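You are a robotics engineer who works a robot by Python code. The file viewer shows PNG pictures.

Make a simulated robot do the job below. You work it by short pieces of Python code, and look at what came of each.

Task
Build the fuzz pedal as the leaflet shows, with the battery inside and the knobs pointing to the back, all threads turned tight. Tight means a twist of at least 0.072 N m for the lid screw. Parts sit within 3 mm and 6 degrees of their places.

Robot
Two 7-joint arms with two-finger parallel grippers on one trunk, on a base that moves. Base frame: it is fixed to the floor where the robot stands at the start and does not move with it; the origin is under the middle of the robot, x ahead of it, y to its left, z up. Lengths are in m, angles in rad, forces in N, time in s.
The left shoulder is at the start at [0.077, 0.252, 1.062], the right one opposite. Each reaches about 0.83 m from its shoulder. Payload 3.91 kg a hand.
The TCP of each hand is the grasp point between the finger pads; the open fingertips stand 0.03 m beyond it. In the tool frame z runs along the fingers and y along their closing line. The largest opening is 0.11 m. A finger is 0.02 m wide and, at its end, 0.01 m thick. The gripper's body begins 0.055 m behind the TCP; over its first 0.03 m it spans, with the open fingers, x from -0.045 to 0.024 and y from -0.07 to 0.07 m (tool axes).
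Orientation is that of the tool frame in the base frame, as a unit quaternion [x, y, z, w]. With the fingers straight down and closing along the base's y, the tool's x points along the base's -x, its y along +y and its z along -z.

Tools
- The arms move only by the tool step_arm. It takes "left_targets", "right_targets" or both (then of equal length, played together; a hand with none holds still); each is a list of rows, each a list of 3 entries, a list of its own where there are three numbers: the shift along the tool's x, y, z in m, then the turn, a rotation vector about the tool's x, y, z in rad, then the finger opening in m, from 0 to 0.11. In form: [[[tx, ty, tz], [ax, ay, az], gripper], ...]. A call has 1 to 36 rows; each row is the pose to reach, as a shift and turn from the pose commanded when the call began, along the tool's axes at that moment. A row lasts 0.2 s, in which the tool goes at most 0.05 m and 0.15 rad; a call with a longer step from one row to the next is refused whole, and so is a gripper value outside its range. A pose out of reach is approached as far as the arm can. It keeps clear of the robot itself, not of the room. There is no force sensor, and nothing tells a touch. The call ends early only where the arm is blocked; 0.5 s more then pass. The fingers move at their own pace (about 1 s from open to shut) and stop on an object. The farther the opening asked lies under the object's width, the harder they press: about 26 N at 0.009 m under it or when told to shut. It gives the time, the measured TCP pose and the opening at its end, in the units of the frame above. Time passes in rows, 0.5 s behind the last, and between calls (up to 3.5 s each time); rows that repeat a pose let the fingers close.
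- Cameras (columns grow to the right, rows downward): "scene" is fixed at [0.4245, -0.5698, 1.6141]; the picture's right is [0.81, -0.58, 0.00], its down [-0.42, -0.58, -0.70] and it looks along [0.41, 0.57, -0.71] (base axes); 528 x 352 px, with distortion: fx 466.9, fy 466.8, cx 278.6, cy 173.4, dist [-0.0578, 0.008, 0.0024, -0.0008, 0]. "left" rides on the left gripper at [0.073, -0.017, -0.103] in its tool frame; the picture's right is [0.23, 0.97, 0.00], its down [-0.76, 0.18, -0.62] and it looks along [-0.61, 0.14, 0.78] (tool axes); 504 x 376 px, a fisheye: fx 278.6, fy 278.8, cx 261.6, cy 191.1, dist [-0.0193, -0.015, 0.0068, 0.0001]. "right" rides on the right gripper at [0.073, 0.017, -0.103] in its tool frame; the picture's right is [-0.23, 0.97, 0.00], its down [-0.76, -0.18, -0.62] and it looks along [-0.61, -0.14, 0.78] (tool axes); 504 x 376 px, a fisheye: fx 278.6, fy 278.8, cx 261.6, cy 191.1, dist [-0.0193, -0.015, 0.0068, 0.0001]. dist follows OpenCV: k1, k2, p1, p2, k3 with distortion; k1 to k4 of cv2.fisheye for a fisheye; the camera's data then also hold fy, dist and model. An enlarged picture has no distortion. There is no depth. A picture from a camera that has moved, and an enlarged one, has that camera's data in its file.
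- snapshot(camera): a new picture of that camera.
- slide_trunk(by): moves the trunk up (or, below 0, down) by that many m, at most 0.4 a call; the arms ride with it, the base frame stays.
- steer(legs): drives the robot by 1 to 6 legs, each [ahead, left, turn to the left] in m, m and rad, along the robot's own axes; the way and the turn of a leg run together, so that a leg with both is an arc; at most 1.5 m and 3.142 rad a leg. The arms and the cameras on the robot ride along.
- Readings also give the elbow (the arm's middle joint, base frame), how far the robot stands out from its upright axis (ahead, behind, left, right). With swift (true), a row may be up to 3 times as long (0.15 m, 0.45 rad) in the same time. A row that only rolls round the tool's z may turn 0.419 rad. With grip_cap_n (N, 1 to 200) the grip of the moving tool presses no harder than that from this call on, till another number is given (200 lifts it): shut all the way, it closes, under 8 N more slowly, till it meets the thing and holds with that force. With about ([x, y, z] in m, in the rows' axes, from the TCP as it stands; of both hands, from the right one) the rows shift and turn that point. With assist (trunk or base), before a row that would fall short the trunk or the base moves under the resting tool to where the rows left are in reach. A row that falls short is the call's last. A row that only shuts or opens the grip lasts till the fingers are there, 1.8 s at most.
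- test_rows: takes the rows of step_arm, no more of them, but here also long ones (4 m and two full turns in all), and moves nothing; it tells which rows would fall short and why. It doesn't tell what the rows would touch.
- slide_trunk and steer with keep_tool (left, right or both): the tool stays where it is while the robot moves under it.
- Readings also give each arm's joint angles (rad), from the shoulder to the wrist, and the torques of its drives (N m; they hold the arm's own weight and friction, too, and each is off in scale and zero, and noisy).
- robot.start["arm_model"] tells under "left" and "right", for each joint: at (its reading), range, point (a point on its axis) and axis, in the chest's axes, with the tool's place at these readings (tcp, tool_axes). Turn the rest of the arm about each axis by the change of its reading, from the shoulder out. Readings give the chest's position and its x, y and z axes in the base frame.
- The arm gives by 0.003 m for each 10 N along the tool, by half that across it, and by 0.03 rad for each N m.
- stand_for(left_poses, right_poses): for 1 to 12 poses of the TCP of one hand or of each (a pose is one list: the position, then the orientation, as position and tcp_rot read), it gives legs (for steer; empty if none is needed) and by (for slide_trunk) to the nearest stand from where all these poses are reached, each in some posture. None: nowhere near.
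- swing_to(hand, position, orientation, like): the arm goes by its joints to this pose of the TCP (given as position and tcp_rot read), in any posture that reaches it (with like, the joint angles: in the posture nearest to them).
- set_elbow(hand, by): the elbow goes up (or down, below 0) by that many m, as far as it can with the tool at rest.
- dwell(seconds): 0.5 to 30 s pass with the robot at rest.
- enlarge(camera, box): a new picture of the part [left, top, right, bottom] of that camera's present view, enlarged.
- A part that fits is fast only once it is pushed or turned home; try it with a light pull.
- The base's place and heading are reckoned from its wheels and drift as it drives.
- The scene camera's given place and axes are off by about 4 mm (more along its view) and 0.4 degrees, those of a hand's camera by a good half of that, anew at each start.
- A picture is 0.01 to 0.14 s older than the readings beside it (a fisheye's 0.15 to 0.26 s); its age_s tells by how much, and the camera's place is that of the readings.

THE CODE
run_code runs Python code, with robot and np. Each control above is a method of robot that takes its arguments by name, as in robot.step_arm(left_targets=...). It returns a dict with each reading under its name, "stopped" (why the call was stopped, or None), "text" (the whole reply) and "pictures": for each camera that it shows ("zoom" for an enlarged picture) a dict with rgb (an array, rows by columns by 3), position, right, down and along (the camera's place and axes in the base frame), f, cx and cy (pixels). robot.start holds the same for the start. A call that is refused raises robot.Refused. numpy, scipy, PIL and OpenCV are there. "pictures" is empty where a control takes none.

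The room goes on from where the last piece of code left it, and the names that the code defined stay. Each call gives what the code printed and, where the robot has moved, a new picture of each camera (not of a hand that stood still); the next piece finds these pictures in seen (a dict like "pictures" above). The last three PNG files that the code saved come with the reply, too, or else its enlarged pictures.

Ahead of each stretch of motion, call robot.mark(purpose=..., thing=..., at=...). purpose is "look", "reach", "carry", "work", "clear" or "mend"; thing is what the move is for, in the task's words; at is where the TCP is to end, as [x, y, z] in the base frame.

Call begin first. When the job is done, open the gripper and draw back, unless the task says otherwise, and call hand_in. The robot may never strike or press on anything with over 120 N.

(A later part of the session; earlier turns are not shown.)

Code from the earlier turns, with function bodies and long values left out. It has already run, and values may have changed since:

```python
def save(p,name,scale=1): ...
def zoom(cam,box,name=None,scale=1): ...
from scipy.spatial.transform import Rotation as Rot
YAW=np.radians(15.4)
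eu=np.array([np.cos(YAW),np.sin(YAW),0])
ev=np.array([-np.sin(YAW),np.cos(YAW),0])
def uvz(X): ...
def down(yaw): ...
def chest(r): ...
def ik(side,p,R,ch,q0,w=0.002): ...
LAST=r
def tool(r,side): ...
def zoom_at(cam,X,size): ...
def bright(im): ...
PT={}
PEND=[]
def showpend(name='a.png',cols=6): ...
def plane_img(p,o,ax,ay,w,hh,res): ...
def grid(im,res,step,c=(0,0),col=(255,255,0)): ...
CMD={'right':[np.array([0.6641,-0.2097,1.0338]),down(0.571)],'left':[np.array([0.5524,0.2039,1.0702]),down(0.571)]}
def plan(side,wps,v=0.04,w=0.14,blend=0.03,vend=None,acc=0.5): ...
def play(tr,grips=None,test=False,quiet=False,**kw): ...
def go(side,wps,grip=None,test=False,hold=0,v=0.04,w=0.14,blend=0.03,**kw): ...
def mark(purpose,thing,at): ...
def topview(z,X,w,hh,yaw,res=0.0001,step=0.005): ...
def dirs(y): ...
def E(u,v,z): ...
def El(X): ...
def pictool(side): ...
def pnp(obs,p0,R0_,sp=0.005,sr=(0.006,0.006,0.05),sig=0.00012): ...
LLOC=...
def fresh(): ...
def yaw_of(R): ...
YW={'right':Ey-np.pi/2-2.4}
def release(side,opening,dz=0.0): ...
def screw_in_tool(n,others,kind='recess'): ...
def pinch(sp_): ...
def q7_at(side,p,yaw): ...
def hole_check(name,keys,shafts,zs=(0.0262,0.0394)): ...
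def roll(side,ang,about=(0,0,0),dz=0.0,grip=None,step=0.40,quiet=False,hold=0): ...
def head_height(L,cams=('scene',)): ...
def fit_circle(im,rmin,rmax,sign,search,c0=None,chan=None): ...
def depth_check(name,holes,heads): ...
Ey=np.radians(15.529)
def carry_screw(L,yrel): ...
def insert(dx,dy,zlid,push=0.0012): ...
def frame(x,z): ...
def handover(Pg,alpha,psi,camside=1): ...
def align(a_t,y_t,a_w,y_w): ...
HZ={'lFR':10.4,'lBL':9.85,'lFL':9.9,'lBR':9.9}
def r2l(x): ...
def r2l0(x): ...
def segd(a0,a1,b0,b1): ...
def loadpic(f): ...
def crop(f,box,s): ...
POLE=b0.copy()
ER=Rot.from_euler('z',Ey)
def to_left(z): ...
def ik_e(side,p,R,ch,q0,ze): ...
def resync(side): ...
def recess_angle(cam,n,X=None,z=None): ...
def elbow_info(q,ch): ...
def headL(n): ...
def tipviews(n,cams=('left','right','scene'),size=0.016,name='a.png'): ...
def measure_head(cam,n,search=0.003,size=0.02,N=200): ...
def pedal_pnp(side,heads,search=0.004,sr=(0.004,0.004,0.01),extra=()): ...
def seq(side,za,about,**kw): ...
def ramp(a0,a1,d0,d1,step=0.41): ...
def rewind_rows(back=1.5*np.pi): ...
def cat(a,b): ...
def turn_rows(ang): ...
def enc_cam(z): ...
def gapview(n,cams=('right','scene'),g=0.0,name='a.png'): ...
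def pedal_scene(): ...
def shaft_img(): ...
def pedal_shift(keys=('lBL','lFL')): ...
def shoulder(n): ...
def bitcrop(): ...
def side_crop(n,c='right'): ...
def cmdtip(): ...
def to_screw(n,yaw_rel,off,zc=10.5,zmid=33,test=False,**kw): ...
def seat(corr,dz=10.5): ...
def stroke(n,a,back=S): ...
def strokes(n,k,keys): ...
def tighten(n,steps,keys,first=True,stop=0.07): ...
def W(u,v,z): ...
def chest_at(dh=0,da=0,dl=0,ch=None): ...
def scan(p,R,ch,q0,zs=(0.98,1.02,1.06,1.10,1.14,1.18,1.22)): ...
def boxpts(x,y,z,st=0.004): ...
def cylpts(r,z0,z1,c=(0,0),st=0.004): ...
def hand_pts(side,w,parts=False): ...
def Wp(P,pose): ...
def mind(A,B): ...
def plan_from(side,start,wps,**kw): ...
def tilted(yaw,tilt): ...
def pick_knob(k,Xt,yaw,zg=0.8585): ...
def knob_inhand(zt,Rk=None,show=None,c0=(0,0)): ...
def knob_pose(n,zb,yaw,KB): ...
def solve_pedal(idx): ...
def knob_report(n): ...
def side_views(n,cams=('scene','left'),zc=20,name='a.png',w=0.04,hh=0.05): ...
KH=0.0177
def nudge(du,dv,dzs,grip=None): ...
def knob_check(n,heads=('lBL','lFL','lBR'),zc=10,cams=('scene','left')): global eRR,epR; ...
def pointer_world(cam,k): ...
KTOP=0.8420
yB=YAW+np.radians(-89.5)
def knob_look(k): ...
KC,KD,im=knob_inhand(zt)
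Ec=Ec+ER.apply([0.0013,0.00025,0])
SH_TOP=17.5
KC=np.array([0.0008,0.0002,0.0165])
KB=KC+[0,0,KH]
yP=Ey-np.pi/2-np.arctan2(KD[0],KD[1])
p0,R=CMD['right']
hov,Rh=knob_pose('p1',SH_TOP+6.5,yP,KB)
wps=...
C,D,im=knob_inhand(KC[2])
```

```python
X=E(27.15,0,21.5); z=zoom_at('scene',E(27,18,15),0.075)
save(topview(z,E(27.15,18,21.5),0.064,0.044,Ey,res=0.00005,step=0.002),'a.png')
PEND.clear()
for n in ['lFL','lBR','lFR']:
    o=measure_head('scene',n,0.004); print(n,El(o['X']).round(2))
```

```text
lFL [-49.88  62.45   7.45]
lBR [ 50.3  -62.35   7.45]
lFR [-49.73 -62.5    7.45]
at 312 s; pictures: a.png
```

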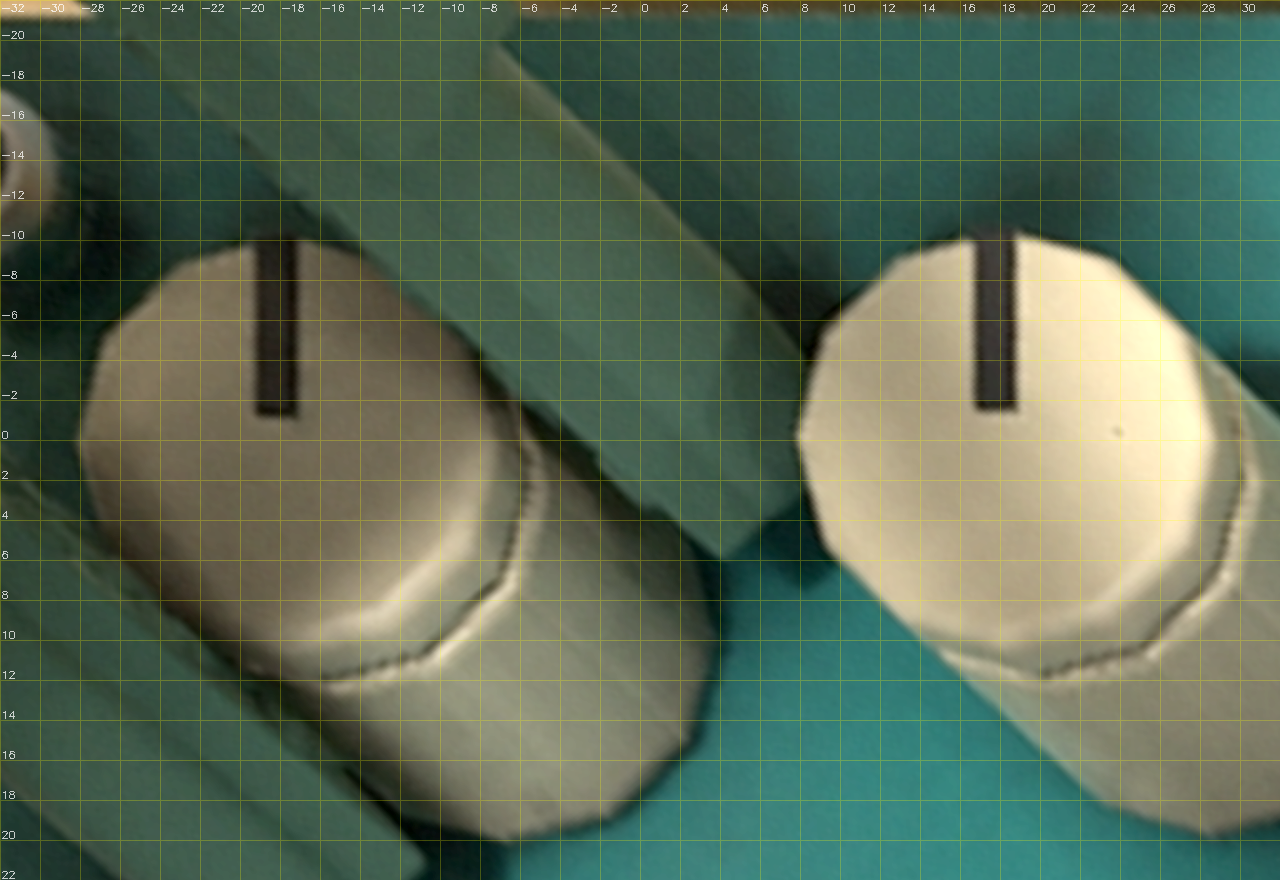

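```python
TL=np.radians(30); yC=np.radians(-4.2); RC=tilted(yC,TL); GP=np.array([0,0,0.0257])
pC=np.r_[PT['kC'][:2],0.8243+0.0112]-RC.apply(GP); hovC=pC+[0,0,0.024]
print('finger lowest',Wp(hand_pts('right',0.028,True)[0],(pC,RC))[:,2].min(), 'u min',(Wp(hand_pts('right',0.028,True)[0],(pC,RC))@eu).min()-PT['kC']@eu)
p0,R=CMD['right']; pu=p0+[0,0,0.0065]
wpsC=[(pu+[0,0,0.033],R),(W(0.775,-0.35,0.94),tilted(np.radians(20),TL*0.6)),(hovC+W(0,0.015,0.025),RC),(hovC,RC)]
ps=plan_from('right',(pu,R),wpsC,v=0.045,blend=0.02)
def elbow_path(ps,q,zs=(1.02,1.08)):
    ch=chest(LAST)
    for i,(p,R) in enumerate(ps):
        q=ik('right',p,R,ch,q)[0]; alt=[]
        for ze in zs:
            q2,e,pts=ik_e('right',p,R,ch,q,ze); alt.append(round(segd(pts[1],pts[3],POLE,POLE+[0,0,0.5]),3))
        print(i,uvz(p).round(3),elbow_info(q,ch),alt,'q6,7',q[5:].round(2))
    return q
q=elbow_path(ps,np.array(LAST['right_joint angles']))
KBc=GP+RC.inv().apply([0,0,-0.0112]); yE=np.radians(-135); RE=tilted(yE,TL); hovE,_=knob_pose('p3',SH_TOP+6.5,RE,KBc)
wpsE=[(pC+[0,0,0.04],RC),(W(0.78,-0.39,0.935),tilted(np.radians(-25),TL*0.8)),(W(0.725,-0.27,0.94),tilted(np.radians(-85),TL*0.8)),(hovE+[0,0,0.015],RE),(hovE,RE)]
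ps=plan_from('right',(pC,RC),wpsE,v=0.045,w=0.145,blend=0.02); print()
q=elbow_path(ps+[(hovE-[0,0,0.021],RE)],q)
```

```text
finger lowest 0.8259100653599425 u min -0.013000977725527885
0 [ 0.703 -0.153  0.912] elbow [ 0.694 -0.46   1.128] lowest 1.050 pole 0.336 [np.float64(0.337), np.float64(0.336)] q6,7 [ 1.47 -2.3 ]
1 [ 0.709 -0.17   0.934] elbow [ 0.695 -0.475  1.138] lowest 1.060 pole 0.334 [np.float64(0.337), np.float64(0.334)] q6,7 [ 1.52 -2.29]
2 [ 0.724 -0.21   0.935] elbow [ 0.699 -0.508  1.137] lowest 1.059 pole 0.326 [np.float64(0.331), np.float64(0.326)] q6,7 [ 1.56 -2.28]
3 [ 0.739 -0.251  0.937] elbow [ 0.699 -0.539  1.135] lowest 1.058 pole 0.315 [np.float64(0.321), np.float64(0.316)] q6,7 [ 1.6  -2.27]
4 [ 0.754 -0.292  0.938] elbow [ 0.697 -0.569  1.133] lowest 1.056 pole 0.303 [np.float64(0.309), np.float64(0.304)] q6,7 [ 1.65 -2.27]
5 [ 0.769 -0.333  0.939] elbow [ 0.693 -0.595  1.131] lowest 1.054 pole 0.290 [np.float64(0.294), np.float64(0.29)] q6,7 [ 1.71 -2.27]
6 [ 0.777 -0.375  0.935] elbow [ 0.686 -0.626  1.125] lowest 1.049 pole 0.272 [np.float64(0.275), np.float64(0.272)] q6,7 [ 1.74 -2.27]
7 [ 0.782 -0.418  0.928] elbow [ 0.675 -0.658  1.118] lowest 1.042 pole 0.250 [np.float64(0.253), np.float64(0.25)] q6,7 [ 1.76 -2.27]
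8 [ 0.786 -0.46   0.92 ] elbow [ 0.662 -0.686  1.111] lowest 1.036 pole 0.227 [np.float64(0.23), np.float64(0.227)] q6,7 [ 1.78 -2.27]
9 [ 0.79  -0.502  0.913] elbow [ 0.649 -0.709  1.105] lowest 1.029 pole 0.206 [np.float64(0.207), np.float64(0.205)] q6,7 [ 1.81 -2.29]
10 [ 0.793 -0.534  0.904] elbow [ 0.64  -0.723  1.099] lowest 1.024 pole 0.192 [np.float64(0.192), np.float64(0.191)] q6,7 [ 1.82 -2.31]
11 [ 0.793 -0.546  0.888] elbow [ 0.637 -0.728  1.093] lowest 1.017 pole 0.187 [np.float64(0.186), np.float64(0.186)] q6,7 [ 1.8  -2.34]
12 [ 0.793 -0.55   0.882] elbow [ 0.636 -0.729  1.091] lowest 1.014 pole 0.186 [np.float64(0.184), np.float64(0.184)] q6,7 [ 1.79 -2.36]

0 [ 0.793 -0.55   0.871] elbow [ 0.637 -0.729  1.087] lowest 1.010 pole 0.187 [np.float64(0.185), np.float64(0.186)] q6,7 [ 1.77 -2.37]
1 [ 0.792 -0.538  0.9  ] elbow [ 0.637 -0.727  1.098] lowest 1.022 pole 0.188 [np.float64(0.188), np.float64(0.186)] q6,7 [ 1.81 -2.29]
2 [ 0.789 -0.496  0.91 ] elbow [ 0.645 -0.716  1.103] lowest 1.028 pole 0.200 [np.float64(0.203), np.float64(0.199)] q6,7 [ 1.74 -2.11]
3 [ 0.785 -0.454  0.92 ] elbow [ 0.654 -0.701  1.109] lowest 1.034 pole 0.214 [np.float64(0.22), np.float64(0.213)] q6,7 [ 1.67 -1.94]
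4 [ 0.782 -0.412  0.93 ] elbow [ 0.663 -0.683  1.116] lowest 1.041 pole 0.230 [np.float64(0.238), np.float64(0.23)] q6,7 [ 1.6  -1.77]
5 [ 0.776 -0.381  0.935] elbow [ 0.668 -0.673  1.121] lowest 1.046 pole 0.238 [np.float64(0.247), np.float64(0.238)] q6,7 [ 1.52 -1.58]
6 [ 0.768 -0.365  0.936] elbow [ 0.667 -0.674  1.124] lowest 1.048 pole 0.237 [np.float64(0.246), np.float64(0.237)] q6,7 [ 1.44 -1.41]
7 [ 0.761 -0.349  0.937] elbow [ 0.666 -0.674  1.126] lowest 1.050 pole 0.236 [np.float64(0.246), np.float64(0.237)] q6,7 [ 1.35 -1.24]
8 [ 0.754 -0.332  0.937] elbow [ 0.666 -0.673  1.13 ] lowest 1.054 pole 0.237 [np.float64(0.246), np.float64(0.238)] q6,7 [ 1.27 -1.05]
9 [ 0.746 -0.316  0.938] elbow [ 0.667 -0.67   1.135] lowest 1.058 pole 0.239 [np.float64(0.249), np.float64(0.24)] q6,7 [ 1.19 -0.86]
10 [ 0.739 -0.3    0.939] elbow [ 0.668 -0.664  1.141] lowest 1.064 pole 0.243 [np.float64(0.252), np.float64(0.244)] q6,7 [ 1.11 -0.65]
11 [ 0.732 -0.284  0.939] elbow [ 0.67  -0.656  1.149] lowest 1.071 pole 0.249 [np.float64(0.258), np.float64(0.25)] q6,7 [ 1.05 -0.43]
12 [ 0.725 -0.27   0.94 ] elbow [ 0.671 -0.647  1.158] lowest 1.079 pole 0.255 [np.float64(0.263), np.float64(0.255)] q6,7 [ 0.99 -0.2 ]
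13 [ 0.72  -0.264  0.939] elbow [ 0.671 -0.645  1.164] lowest 1.084 pole 0.257 [np.float64(0.264), np.float64(0.256)] q6,7 [0.94 0.03]
14 [ 0.715 -0.258  0.938] elbow [ 0.671 -0.64   1.17 ] lowest 1.090 pole 0.259 [np.float64(0.266), np.float64(0.259)] q6,7 [0.91 0.28]
15 [ 0.71  -0.252  0.937] elbow [ 0.672 -0.633  1.175] lowest 1.094 pole 0.264 [np.float64(0.269), np.float64(0.263)] q6,7 [0.91 0.53]
16 [ 0.705 -0.246  0.935] elbow [ 0.674 -0.623  1.179] lowest 1.098 pole 0.271 [np.float64(0.275), np.float64(0.269)] q6,7 [0.93 0.78]
17 [ 0.7   -0.241  0.934] elbow [ 0.677 -0.611  1.181] lowest 1.100 pole 0.279 [np.float64(0.282), np.float64(0.276)] q6,7 [0.98 1.02]
18 [ 0.696 -0.236  0.934] elbow [ 0.679 -0.599  1.183] lowest 1.102 pole 0.286 [np.float64(0.288), np.float64(0.283)] q6,7 [1.03 1.19]
19 [ 0.694 -0.234  0.926] elbow [ 0.682 -0.591  1.18 ] lowest 1.098 pole 0.290 [np.float64(0.29), np.float64(0.286)] q6,7 [1.05 1.29]
20 [ 0.694 -0.234  0.918] elbow [ 0.684 -0.59   1.175] lowest 1.094 pole 0.291 [np.float64(0.289), np.float64(0.286)] q6,7 [1.05 1.3 ]
21 [ 0.694 -0.234  0.897] elbow [ 0.688 -0.586  1.163] lowest 1.081 pole 0.294 [np.float64(0.287), np.float64(0.287)] q6,7 [1.04 1.33]
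at 312 s; pictures: none, as the robot has not moved
```

```python
p0,R=CMD['right']; mark('clear','knob',pu+[0,0,0.033])
play({'right':[(p0+[0,0,0.004],R),(pu,R),(pu,R)]},{'right':[0,0,0.028]})
mark('reach','knob',pC)
go('right',wpsC,hold=2,v=0.045,blend=0.02); YW['right']=YAW+yC
print(elbow_info(LAST['right_joint angles'],chest(LAST)))
Xt=knob_look('kC')
tp,tR=pictool('right'); print('knob rel plan (u,v mm)',(uvz(CMD['right'][0]+CMD['right'][1].apply(Xt))-uvz(PT['kC']))*1000)
z=zoom('right',[170,60,350,240]); save(z,'b.png',1.5)
z=zoom_at('scene',E(28,0,10),0.16); save(z,'c.png',1.5)
```

```text
right t 313.1 pos [0.7185 0.0412 0.9011] err mm [0.  1.6 1. ] rot mrad [ 1. -2. -4.] grip 0.0277 q [2.271, 0.182, -1.719, 1.546, -1.421, 1.456, -2.285] elbow [ 0.692 -0.456  1.123] tq [19.15, 1.44, 7.18, -1.95, 0.08, -0.18, 0.1] chestz 1.0871
right t 316.4 pos [ 0.9103 -0.3184  0.8798] err mm [-0.3  1.2 -2. ] rot mrad [-0. -1.  4.] grip 0.0277 q [2.262, 1.045, -1.857, 1.468, -1.117, 1.789, -2.353] elbow [ 0.638 -0.734  1.09 ] tq [16.04, -2.59, 7.27, -1.68, 0.38, 0.37, 0.08] chestz 1.0831
elbow [ 0.637 -0.731  1.091] lowest 1.014 pole 0.186
knob top in tool mm [-9.1  0.4 39.1] dia 20.32
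knob rel plan (u,v mm) [1.226  0.349  1.3566]
at 316 s; pictures: scene, right, a.png, b.png, c.png
```

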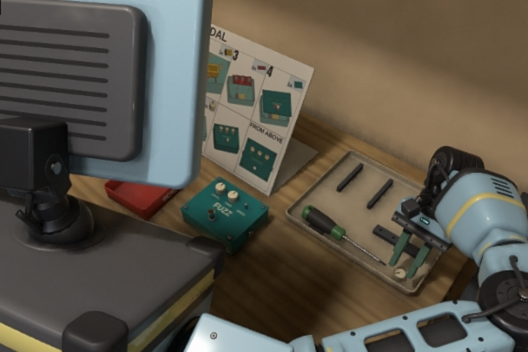

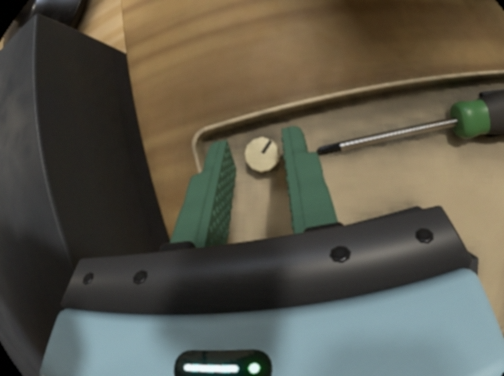

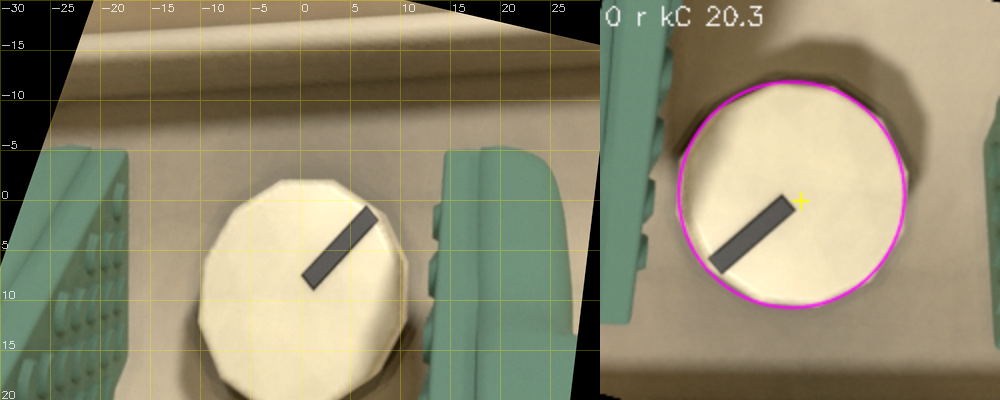

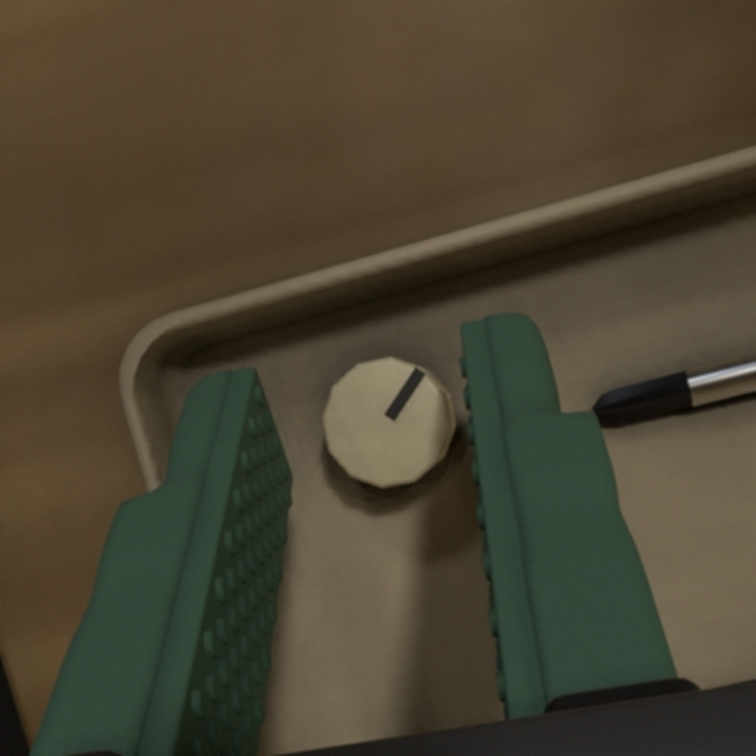

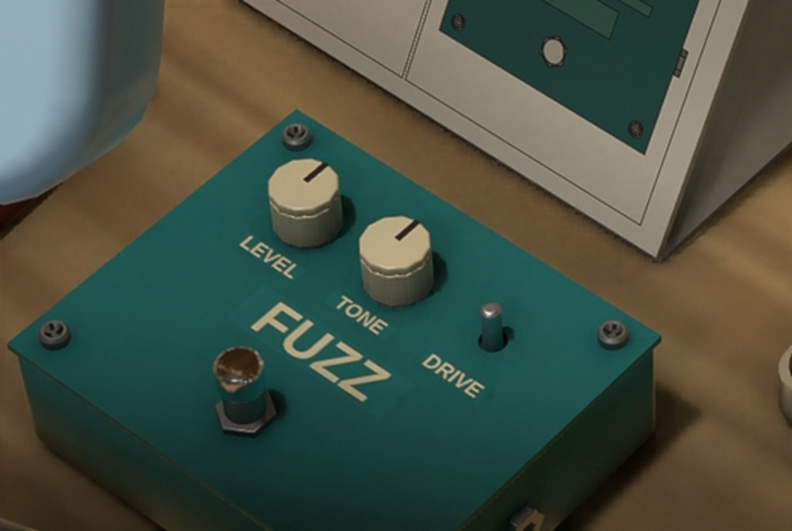

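```python
p0,R=CMD['right']; tgt=pC+W(0.0012,0.0008,0.0016)
ps=plan('right',[(np.r_[tgt[:2],p0[2]-0.006],R),(tgt,R)],v=0.012,blend=0.002); n=len(ps)
play({'right':ps+[ps[-1]]*2},{'right':[0.028]*(n+1)+[0.0]})
fresh(); tp,tR=pictool('right'); Rm=Rot.concatenate([tR,tool(LAST,'right')[1],CMD['right'][1]]).mean()
KA=Rm.inv().apply([0,0,-1]); print('knob axis in tool',KA, 'z',tp[2],LAST['right_position'][2],CMD['right'][0][2])
Rk=frame(np.cross([0,1,0],KA),KA)
zz=(tp[2]+LAST['right_position'][2]+CMD['right'][0][2]-0.001)/3
C0=GP-KA*((KTOP-zz)+GP@KA); print(C0)
KC,KD,im=knob_inhand(C0[2],Rk,c0=C0[:2]); save(im,'a.png',1.5)
```

```text
right t 318.2 pos [ 0.9116 -0.3188  0.8602] err mm [ 0.1 -0.3  0.8] rot mrad [-1.  3. -4.] grip 0.0202 q [2.217, 1.037, -1.859, 1.452, -1.133, 1.749, -2.365] elbow [ 0.64  -0.728  1.082] tq [16.63, -0.81, 6.85, -1.28, 0.41, 0.31, 0.11] chestz 1.0831
knob axis in tool [-0.5013  0.0007  0.8653] z 0.8575094529645848 0.8602 0.8593568528772602
[ 0.0028 -0.      0.0209]
knob top in tool [ 2.42  0.19 20.69] pointer deg from y 44.8
at 318 s; pictures: scene, right, a.png
```

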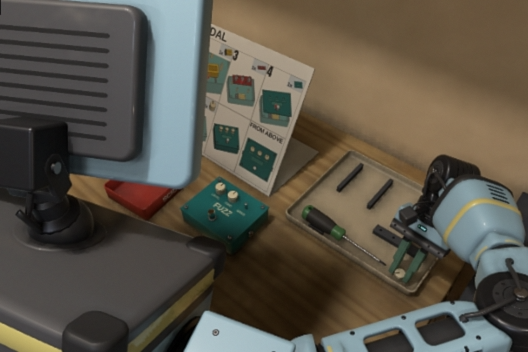

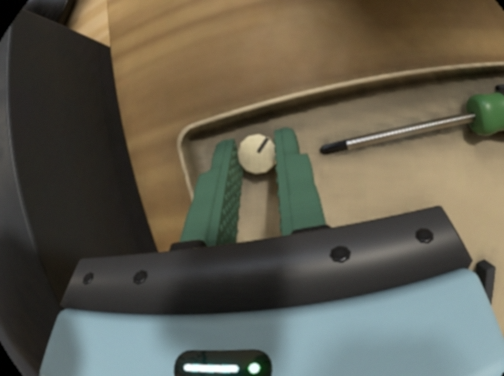

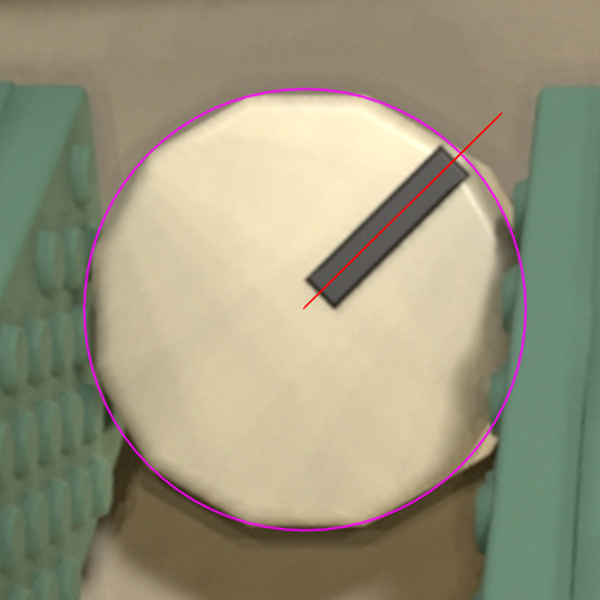

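```python
KB=KC+KH*KA; p0,R=CMD['right']; Dw=R.apply(KD); dy=Ey-np.arctan2(Dw[1],Dw[0]); print(np.degrees(dy))
RE=Rot.from_euler('z',dy)*R; hovE,_=knob_pose('p3',SH_TOP+6.5,RE,KB)
wpsE=[(p0+[0,0,0.04],R),(W(0.78,-0.39,0.935),tilted(np.radians(-35),TL*0.85)),(W(0.72,-0.27,0.94),tilted(np.radians(-100),TL*0.9)),(hovE+[0,0,0.015],RE),(hovE,RE)]
mark('carry','knob',hovE-[0,0,0.02])
go('right',wpsE,hold=2,v=0.04,w=0.145,blend=0.02); YW['right']+=dy
print(elbow_info(LAST['right_joint angles'],chest(LAST)))
d=knob_check('p3',heads=('lBL','lFL','lFR','lBR'),zc=20)
```

```text
-130.422947154712
right t 322.7 pos [ 0.7327 -0.0391  0.9182] err mm [ 1.3  1.7 -0.8] rot mrad [-1. -3.  3.] grip 0.0202 q [2.545, 0.546, -1.99, 2.211, -1.923, 1.011, 1.307] elbow [ 0.68  -0.586  1.184] tq [16.0, 0.0, 6.69, -2.88, -0.28, -0.27, 0.07] chestz 1.0853
elbow [ 0.682 -0.588  1.187] lowest 1.105 pole 0.292
pnp res mm [0.11 1.35 2.23 1.82] dx [  1.9   1.2  -4.4 -17.  -34.2 -16.4] sd [0.1 0.1 0.1 2.2 2.2 1.5]
knob bottom rel shaft (u,v), height [ 0.99  0.7  16.71] pointer deg -0.1 axis [ 0.0095  0.0379 -0.9992]
scene right(u,v)= [ 0.7  -0.71] elev 49.0
at 323 s; pictures: scene, right, b.png, a.png
```

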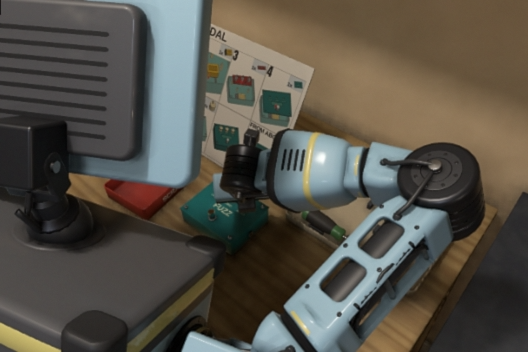

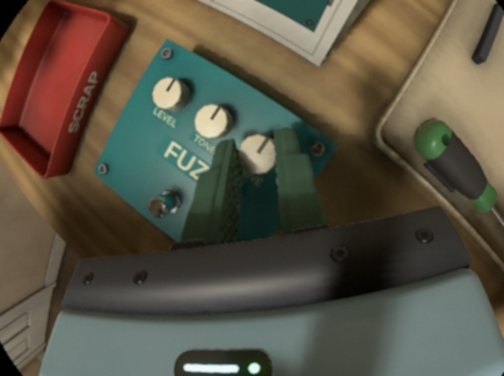

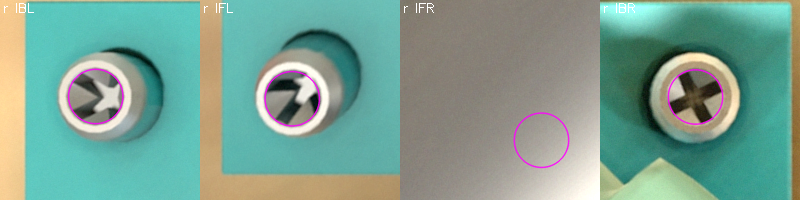

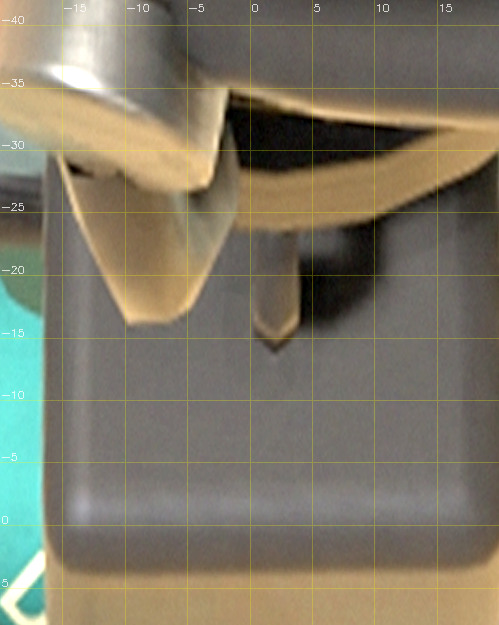

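```python
epR,eRR=solve_pedal([0,1,3]); d=knob_report('p3')
ims=[]
for n,hz in [('p2',21.6),('p1',21.6)]:
    z=zoom_at('right',E(*(LLOC[n][:2]*1000),hz),0.036); q=enc_cam(z)
    ims.append(grid(bright(plane_img(q,LLOC[n]+[0,0,hz/1000],[0,-1,0],[-1,0,0],0.028,0.028,0.00006)),0.00006,0.002))
z=zoom_at('right',CMD['right'][0]+CMD['right'][1].apply(KC),0.036); q=enc_cam(z); hz=eRR.inv().apply(KC-epR)[2]
ims.append(grid(bright(plane_img(q,LLOC['p3']+[0,0,hz],[0,-1,0],[-1,0,0],0.028,0.028,0.00006)),0.00006,0.002))
save(np.hstack(ims),'a.png')
```

```text
pnp res mm [0.04 0.04 0.03] dx [ 0.6 -0.1  0.1  2.  -1.8  1.8] sd [0.1 0.1 0.3 3.1 3.4 1.9]
knob bottom rel shaft (u,v), height [ 1.43 -0.13 22.58] pointer deg 0.3 axis [ 0.0049 -0.0031 -1.    ]
at 323 s; pictures: a.png
```

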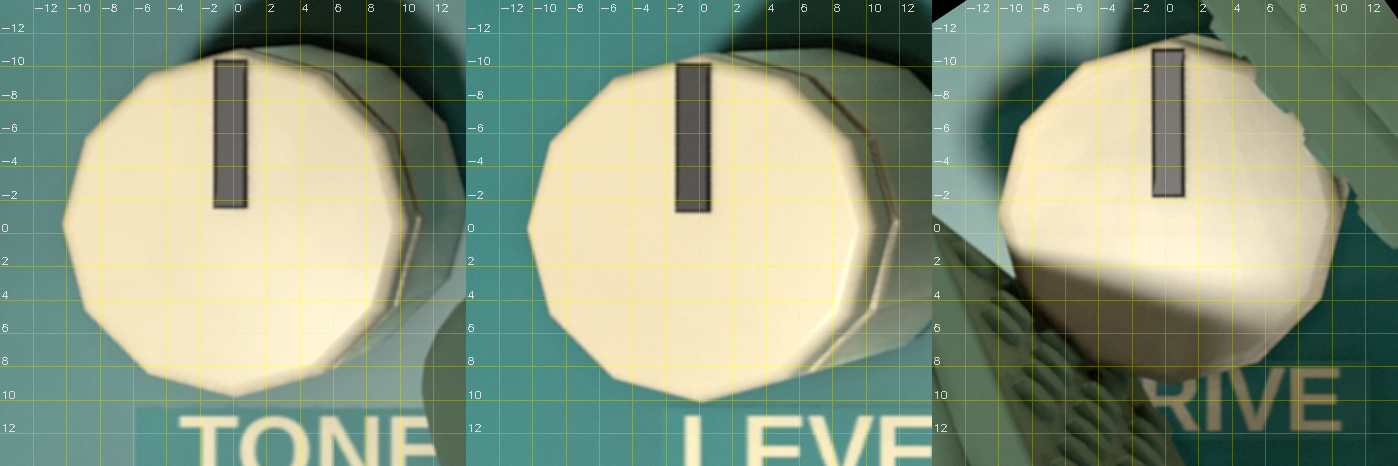

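```python
nudge(-0.65,0.1,[1.5,4.5,8,10,10,10])
fresh(); PEND.clear()
for h_ in ('lBL','lFL','lBR'): measure_head('right',h_,0.004)
epR,eRR=solve_pedal([0,1,2]); d=knob_report('p3'); showpend('b.png')
C,D,im=knob_inhand(C0[2],Rk,c0=C0[:2]); save(im,'a.png')
```

```text
right t 324.0 pos [ 0.7332 -0.0412  0.9091] err mm [ 2.4 -0.4  0.1] rot mrad [-1. -3.  3.] grip 0.0202 q [2.52, 0.543, -1.998, 2.215, -1.96, 1.011, 1.326] elbow [ 0.686 -0.588  1.182] tq [15.81, -1.09, 6.51, -2.11, -0.27, -0.28, 0.1] chestz 1.0853
pnp res mm [0.04 0.04 0.03] dx [ 0.1 -0.5 -0.6  2.4 -1.8  0.6] sd [0.1 0.1 0.3 3.  3.3 1.8]
knob bottom rel shaft (u,v), height [ 0.49 -0.08 12.3 ] pointer deg 0.2 axis [ 0.0042 -0.0032 -1.    ]
knob top in tool [ 1.95  0.52 20.42] pointer deg from y 44.7
at 324 s; pictures: scene, right, b.png, a.png
```

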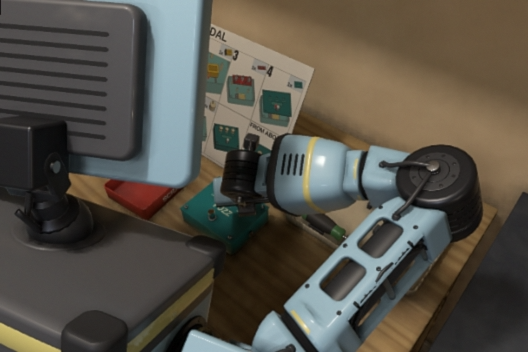

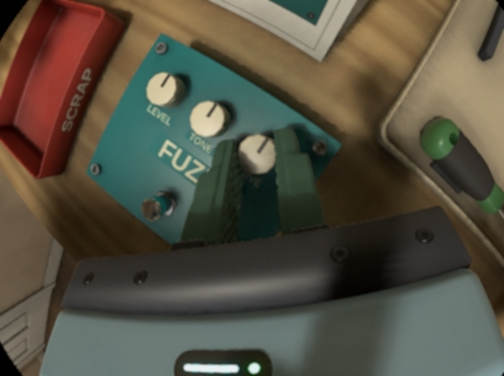

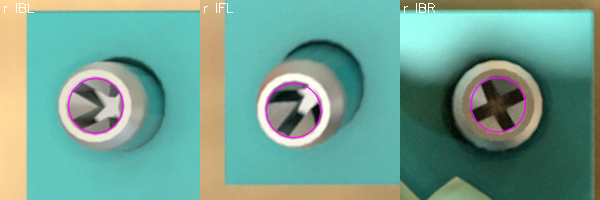

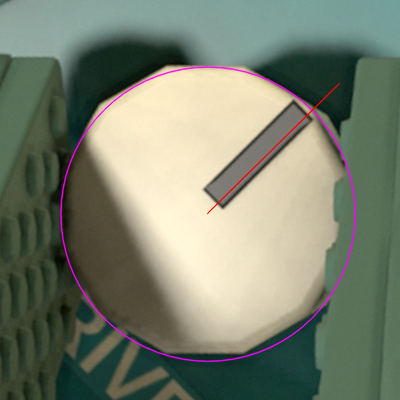

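```python
p0,R=CMD['right']; away=R.apply([0,0,1.0]); away[2]=0; away/=np.linalg.norm(away)
PC0=p0-[0,0,0.0088]; mark('work','knob',PC0)
ps=[(p0-[0,0,0.003],R),(p0-[0,0,0.007],R),(PC0-[0,0,0.002]+0.0005*away,R)]+[(PC0-[0,0,0.0063]+0.0015*away,R)]*3
play({'right':ps})
fresh(); PEND.clear()
for h_ in ('lBL','lFL','lBR'): measure_head('right',h_,0.004)
epR,eRR=solve_pedal([0,1,2]); d=knob_report('p3'); showpend('b.png')
ims=[]
for n in ['p1','p2','p3']:
    z=zoom_at('right',E(*(LLOC[n][:2]*1000),21.6),0.036); q=enc_cam(z)
    ims.append(grid(bright(plane_img(q,LLOC[n]+[0,0,0.0216],[0,-1,0],[-1,0,0],0.028,0.028,0.00006)),0.00006,0.002))
save(np.hstack(ims),'a.png')
```

```text
right t 325.3 pos [ 0.7305 -0.04    0.8999] err mm [-1.  -0.5  6. ] rot mrad [ 9. -5.  5.] grip 0.0202 q [2.494, 0.541, -2.004, 2.213, -2.002, 1.009, 1.342] elbow [ 0.686 -0.584  1.173] tq [10.8, -2.13, 3.2, -1.24, 0.49, -0.55, 0.06] chestz 1.0847
pnp res mm [0.03 0.03 0.02] dx [ 0.6  0.9 -0.9  2.1 -1.5  0.8] sd [0.1 0.1 0.2 3.  3.3 1.8]
knob bottom rel shaft (u,v), height [0.58 0.6  4.13] pointer deg 0.2 axis [ 0.0103  0.0025 -0.9999]
at 325 s; pictures: scene, right, b.png, a.png
```

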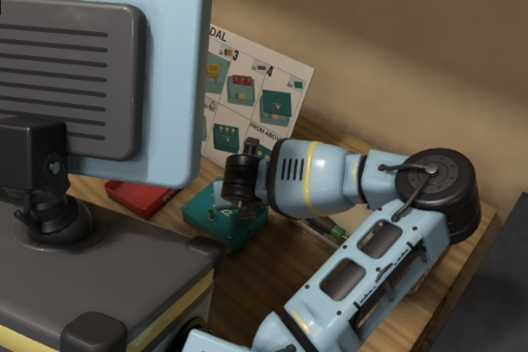

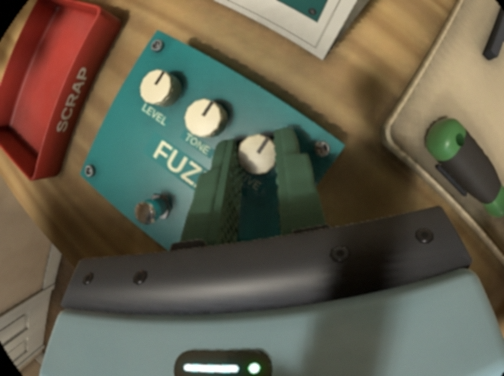

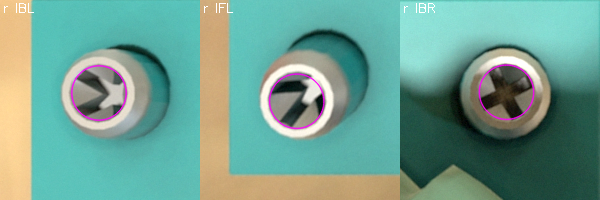

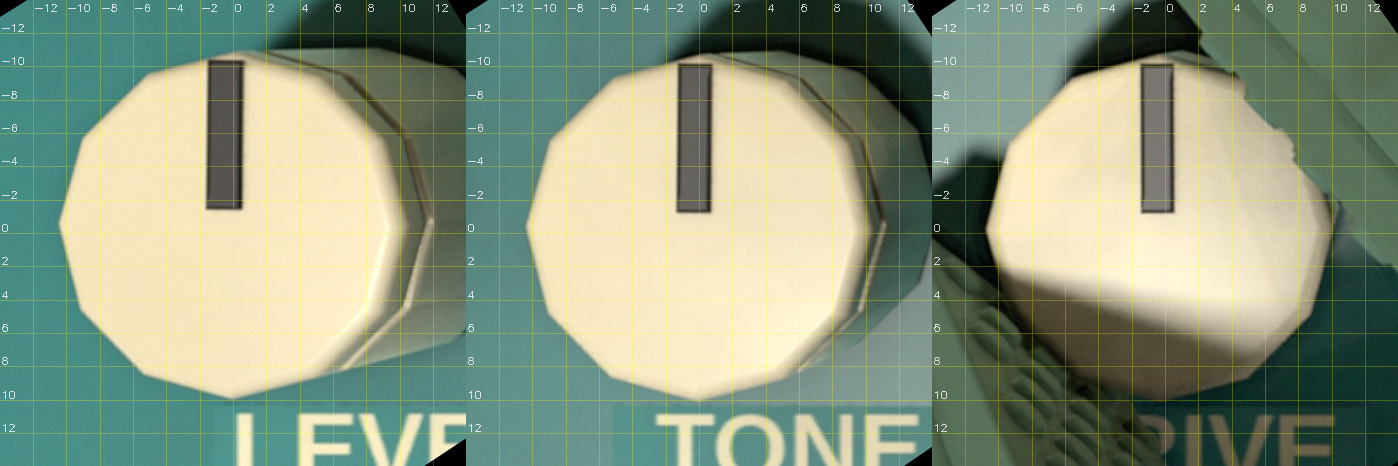

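```python
p0,R=CMD['right']; pu=PC0+[0,0,0.0003]
wps=[(pu-R.apply([0,0,0.02])+[0,0,0.018],R),(W(0.72,-0.27,0.975),R),(W(0.775,-0.33,1.0),R)]
ps=plan_from('right',(pu,R),wps,v=0.04,blend=0.02); q=elbow_path(ps,np.array(LAST['right_joint angles']),zs=(1.15,))
mark('clear','knob',wps[-1][0])
play({'right':[((p0+2*pu)/3,R),(pu,R),(pu,R)]},{'right':[0,0,0.027]})
n=len(ps); play({'right':ps+[ps[-1]]*2},{'right':[0.027]*3+[0.06]*(n-1)})
fresh()
z=zoom_at('scene',E(0,0,10),0.19); save(z,'b.png',2)
z=zoom_at('scene',E(27,0,15),0.11)
save(topview(z,E(27.15,0,21.5),0.104,0.044,Ey,res=0.00007,step=0.002),'a.png')
```

```text
0 [ 0.692 -0.235  0.909] elbow [ 0.684 -0.587  1.178] lowest 1.096 pole 0.293 [np.float64(0.29)] q6,7 [1.02 1.33]
1 [ 0.689 -0.241  0.932] elbow [ 0.678 -0.597  1.191] lowest 1.109 pole 0.287 [np.float64(0.284)] q6,7 [1.03 1.3 ]
2 [ 0.705 -0.257  0.957] elbow [ 0.668 -0.622  1.198] lowest 1.117 pole 0.270 [np.float64(0.269)] q6,7 [1.04 1.18]
3 [ 0.726 -0.277  0.977] elbow [ 0.658 -0.647  1.199] lowest 1.117 pole 0.252 [np.float64(0.252)] q6,7 [1.04 1.04]
4 [ 0.747 -0.299  0.987] elbow [ 0.649 -0.671  1.194] lowest 1.113 pole 0.232 [np.float64(0.234)] q6,7 [1.05 0.91]
5 [ 0.762 -0.316  0.994] elbow [ 0.643 -0.686  1.19 ] lowest 1.109 pole 0.219 [np.float64(0.222)] q6,7 [1.05 0.82]
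6 [ 0.772 -0.326  0.998] elbow [ 0.639 -0.694  1.187] lowest 1.106 pole 0.212 [np.float64(0.215)] q6,7 [1.06 0.77]
7 [ 0.775 -0.33   1.   ] elbow [ 0.637 -0.697  1.186] lowest 1.105 pole 0.209 [np.float64(0.212)] q6,7 [1.06 0.75]
right t 326.3 pos [ 0.7303 -0.0404  0.9001] err mm [-0.5  0.4 -0.4] rot mrad [ 1. -2.  3.] grip 0.0266 q [2.501, 0.538, -2.012, 2.218, -1.998, 1.005, 1.351] elbow [ 0.686 -0.582  1.174] tq [16.86, -1.1, 6.77, -3.48, -0.29, -0.26, 0.06] chestz 1.0858
right t 328.4 pos [ 0.8348 -0.1113  1.0003] err mm [-0.   1.   0.3] rot mrad [-2. -1.  2.] grip 0.0599 q [2.653, 0.895, -1.906, 2.098, -1.59, 1.084, 0.74] elbow [ 0.636 -0.697  1.181] tq [15.7, -3.78, 6.55, -4.22, -0.37, -0.63, 0.15] chestz 1.0835
at 328 s; pictures: scene, right, b.png, a.png
```

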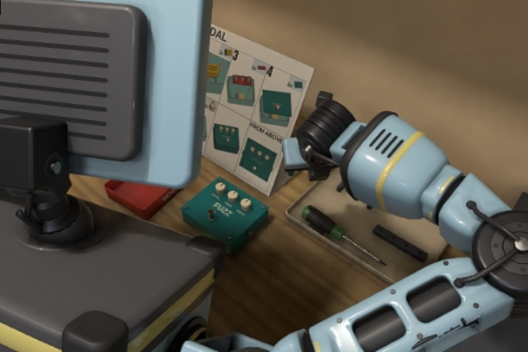

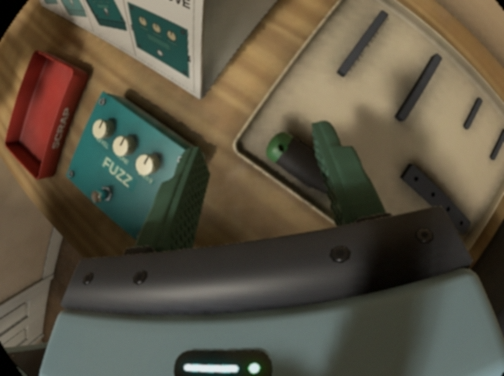

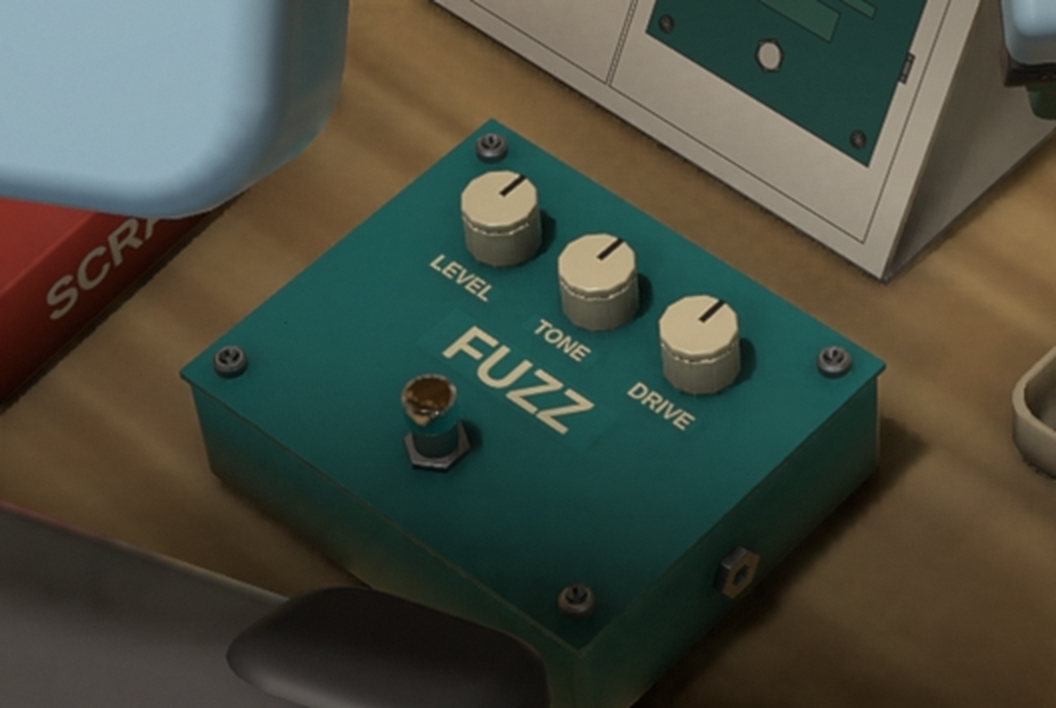

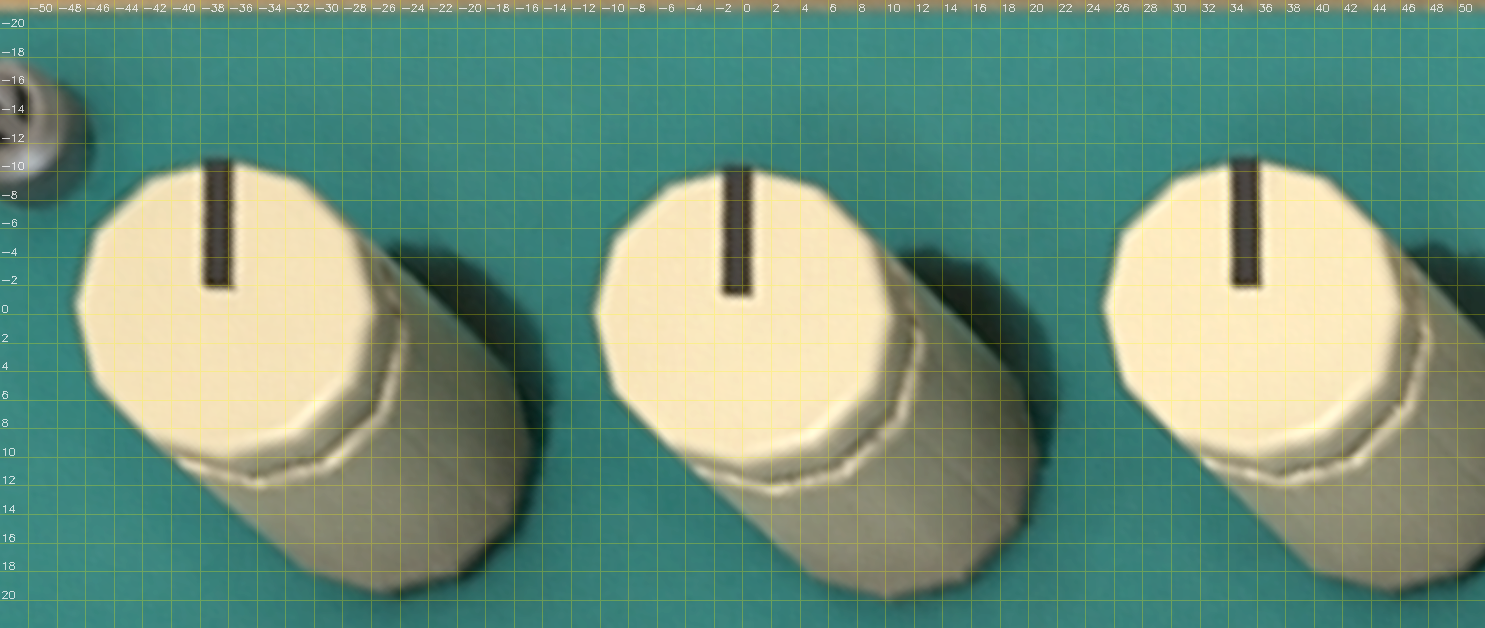

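```python
R=CMD['right'][1]; mark('reach','knob',pu)
ps=plan('right',[(W(0.72,-0.27,0.975),R),(pu-R.apply([0,0,0.012])+[0,0,0.02],R),(pu,R)],v=0.04,blend=0.02); n=len(ps)
play({'right':ps+[ps[-1]]*2},{'right':[0.029]*(n+1)+[0.0]})
def k3_state(tag):
    global epR,eRR
    fresh(); PEND.clear()
    for h_ in ('lBL','lFL','lBR'): measure_head('right',h_,0.005)
    tp,tR=pictool('right'); ob=[(LLOC[o['name']]+[0,0,HZ[o['name']]/1000],o['z'],o['uv']) for o in PEND]
    epR,eRR=pnp(ob,tR.inv().apply(E(0,0,0)-tp),tR.inv()*Rot.from_euler('z',Ey),sr=(0.03,0.03,0.02),sp=0.004); print(tag); knob_report('p3')
    return zoom_at('scene',E(0,0,10),0.19)['rgb']
s0=k3_state('gripped')
mark('work','knob',pu+[0,0,0.0035])
nudge(0,0,[-2,-4,-4,-4])
s1=k3_state('pulled 4 mm'); showpend('b.png'); save(np.hstack([s0,s1]),'a.png',1.5)
```

```text
right t 330.6 pos [ 0.7311 -0.0407  0.8996] err mm [ 0.3  0.1 -0.9] rot mrad [-2. -1.  0.] grip 0.0199 q [2.456, 0.557, -1.955, 2.215, -1.993, 1.052, 1.318] elbow [ 0.687 -0.589  1.162] tq [16.06, -0.2, 6.29, -1.75, -0.31, -0.31, 0.12] chestz 1.084
pnp res mm [0.01 0.01 0.01] dx [ 1.6 -0.2 -2.4  4.  -2.3  1.1] sd [ 0.4  0.1  0.7  9.9 11.7  5.5]
gripped
knob bottom rel shaft (u,v), height [-0.22 -0.35  3.49] pointer deg 0.1 axis [ 0.0039 -0.0052 -1.    ]
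right t 331.5 pos [ 0.7308 -0.041   0.9041] err mm [ 0.  -0.2 -0.4] rot mrad [-5.  0.  0.] grip 0.0199 q [2.48, 0.555, -1.967, 2.217, -1.976, 1.04, 1.316] elbow [ 0.688 -0.589  1.167] tq [16.46, -0.74, 6.45, -2.33, -0.28, -0.19, 0.04] chestz 1.0835
pnp res mm [0. 0. 0.] dx [ 0.8  0.5 -0.6  2.5 -2.5  1.5] sd [ 0.4  0.1  0.8 10.3 12.1  5.7]
pulled 4 mm
knob bottom rel shaft (u,v), height [ 0.03 -0.69  7.16] pointer deg 0.2 axis [ 0.0037 -0.004  -1.    ]
at 332 s; pictures: scene, right, b.png, a.png
```

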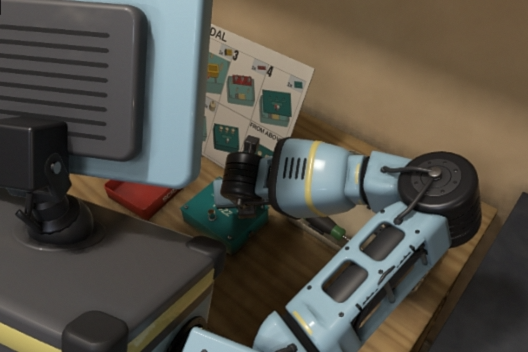

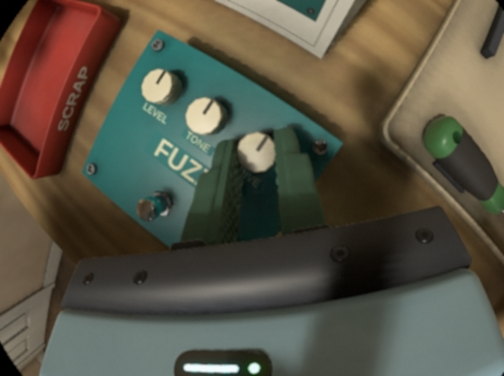

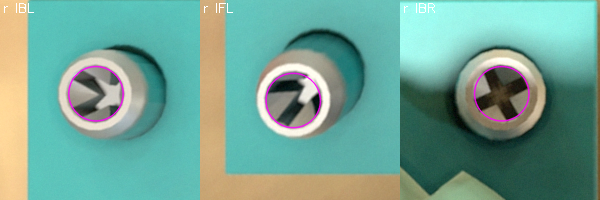

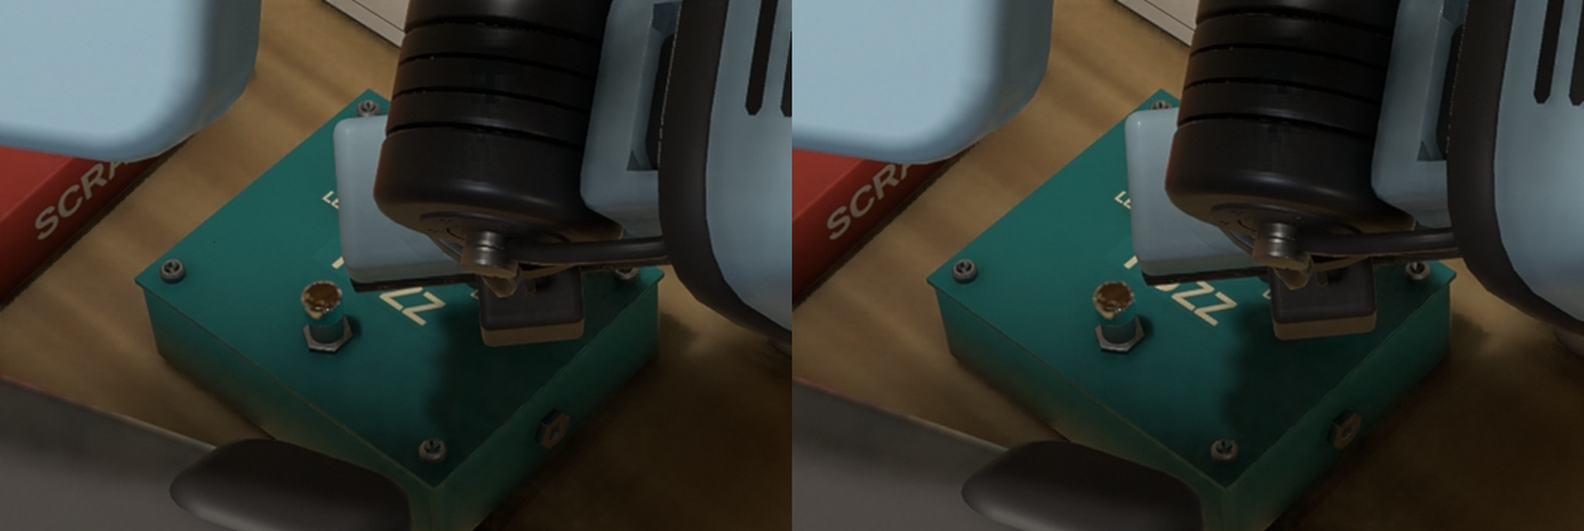

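```python
def k3_state(tag,crop=True):
    global epR,eRR
    fresh(); PEND.clear()
    for h_ in ('lBL','lFL','lBR'): measure_head('right',h_,0.005)
    tp,tR=pictool('right'); ob=[(LLOC[o['name']]+[0,0,HZ[o['name']]/1000],o['z'],o['uv']) for o in PEND]
    epR,eRR=pnp(ob,tR.inv().apply(E(0,0,0)-tp),tR.inv()*Rot.from_euler('z',Ey),sr=(0.03,0.03,0.02),sp=0.004); print(tag); knob_report('p3')
    ims=[]
    for n in ['p1','p2','p3']:
        z=zoom_at('right',E(*(LLOC[n][:2]*1000),21.6),0.036); q=enc_cam(z)
        ims.append(grid(bright(plane_img(q,LLOC[n]+[0,0,0.0216],[0,-1,0],[-1,0,0],0.026,0.024,0.00006)),0.00006,0.002))
    return np.hstack(ims)
rows_=[k3_state('pulled')]
R=CMD['right'][1]
def push_pose(ov): return (PC0-[0,0,ov/1000]+(0.00024*ov)*away,R)
mark('mend','knob',PC0)
play({'right':[(PC0+[0,0,0.001],R),push_pose(3),push_pose(6.3),push_pose(6.3),push_pose(6.3)]})
rows_.append(k3_state('23 N'))
play({'right':[push_pose(8.5),push_pose(10)]+[push_pose(10)]*5})
rows_.append(k3_state('37 N'))
save(np.vstack(rows_),'a.png')
```

```text
pnp res mm [0. 0. 0.] dx [ 0.8  0.5 -0.6  2.2 -3.1  1.1] sd [ 0.4  0.1  0.8 10.3 12.1  5.7]
pulled
knob bottom rel shaft (u,v), height [ 0.01 -0.69  7.09] pointer deg 0.2 axis [ 0.0039 -0.0033 -1.    ]
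right t 332.6 pos [ 0.7322 -0.0404  0.8992] err mm [ 0.7 -0.9  5.3] rot mrad [ 1. -5. -2.] grip 0.0199 q [2.464, 0.55, -1.969, 2.213, -2.0, 1.044, 1.328] elbow [ 0.689 -0.585  1.162] tq [12.55, -2.42, 4.58, -1.73, 0.13, -0.87, 0.07] chestz 1.0835
pnp res mm [0.01 0.01 0.01] dx [ 2.2 -0.3 -1.8  1.5 -2.9  2.7] sd [ 0.4  0.1  0.7  9.9 11.5  5.5]
23 N
knob bottom rel shaft (u,v), height [0.54 0.07 2.41] pointer deg 0.1 axis [ 0.0101 -0.0019 -0.9999]
right t 334.1 pos [ 0.7322 -0.0403  0.8991] err mm [ 0.2 -1.6  8.9] rot mrad [ 2. -7. -2.] grip 0.0199 q [2.463, 0.55, -1.969, 2.211, -2.005, 1.044, 1.328] elbow [ 0.692 -0.587  1.16 ] tq [10.3, -3.26, 3.18, -2.59, 0.2, -1.1, 0.08] chestz 1.0835
pnp res mm [0.01 0.01 0.01] dx [ 1.2  0.6 -1.6  1.9 -1.4  2.1] sd [ 0.4  0.1  0.7  9.8 11.4  5.5]
37 N
knob bottom rel shaft (u,v), height [0.63 0.22 2.46] pointer deg 0.1 axis [ 0.012  -0.0017 -0.9999]
at 334 s; pictures: scene, right, a.png
```

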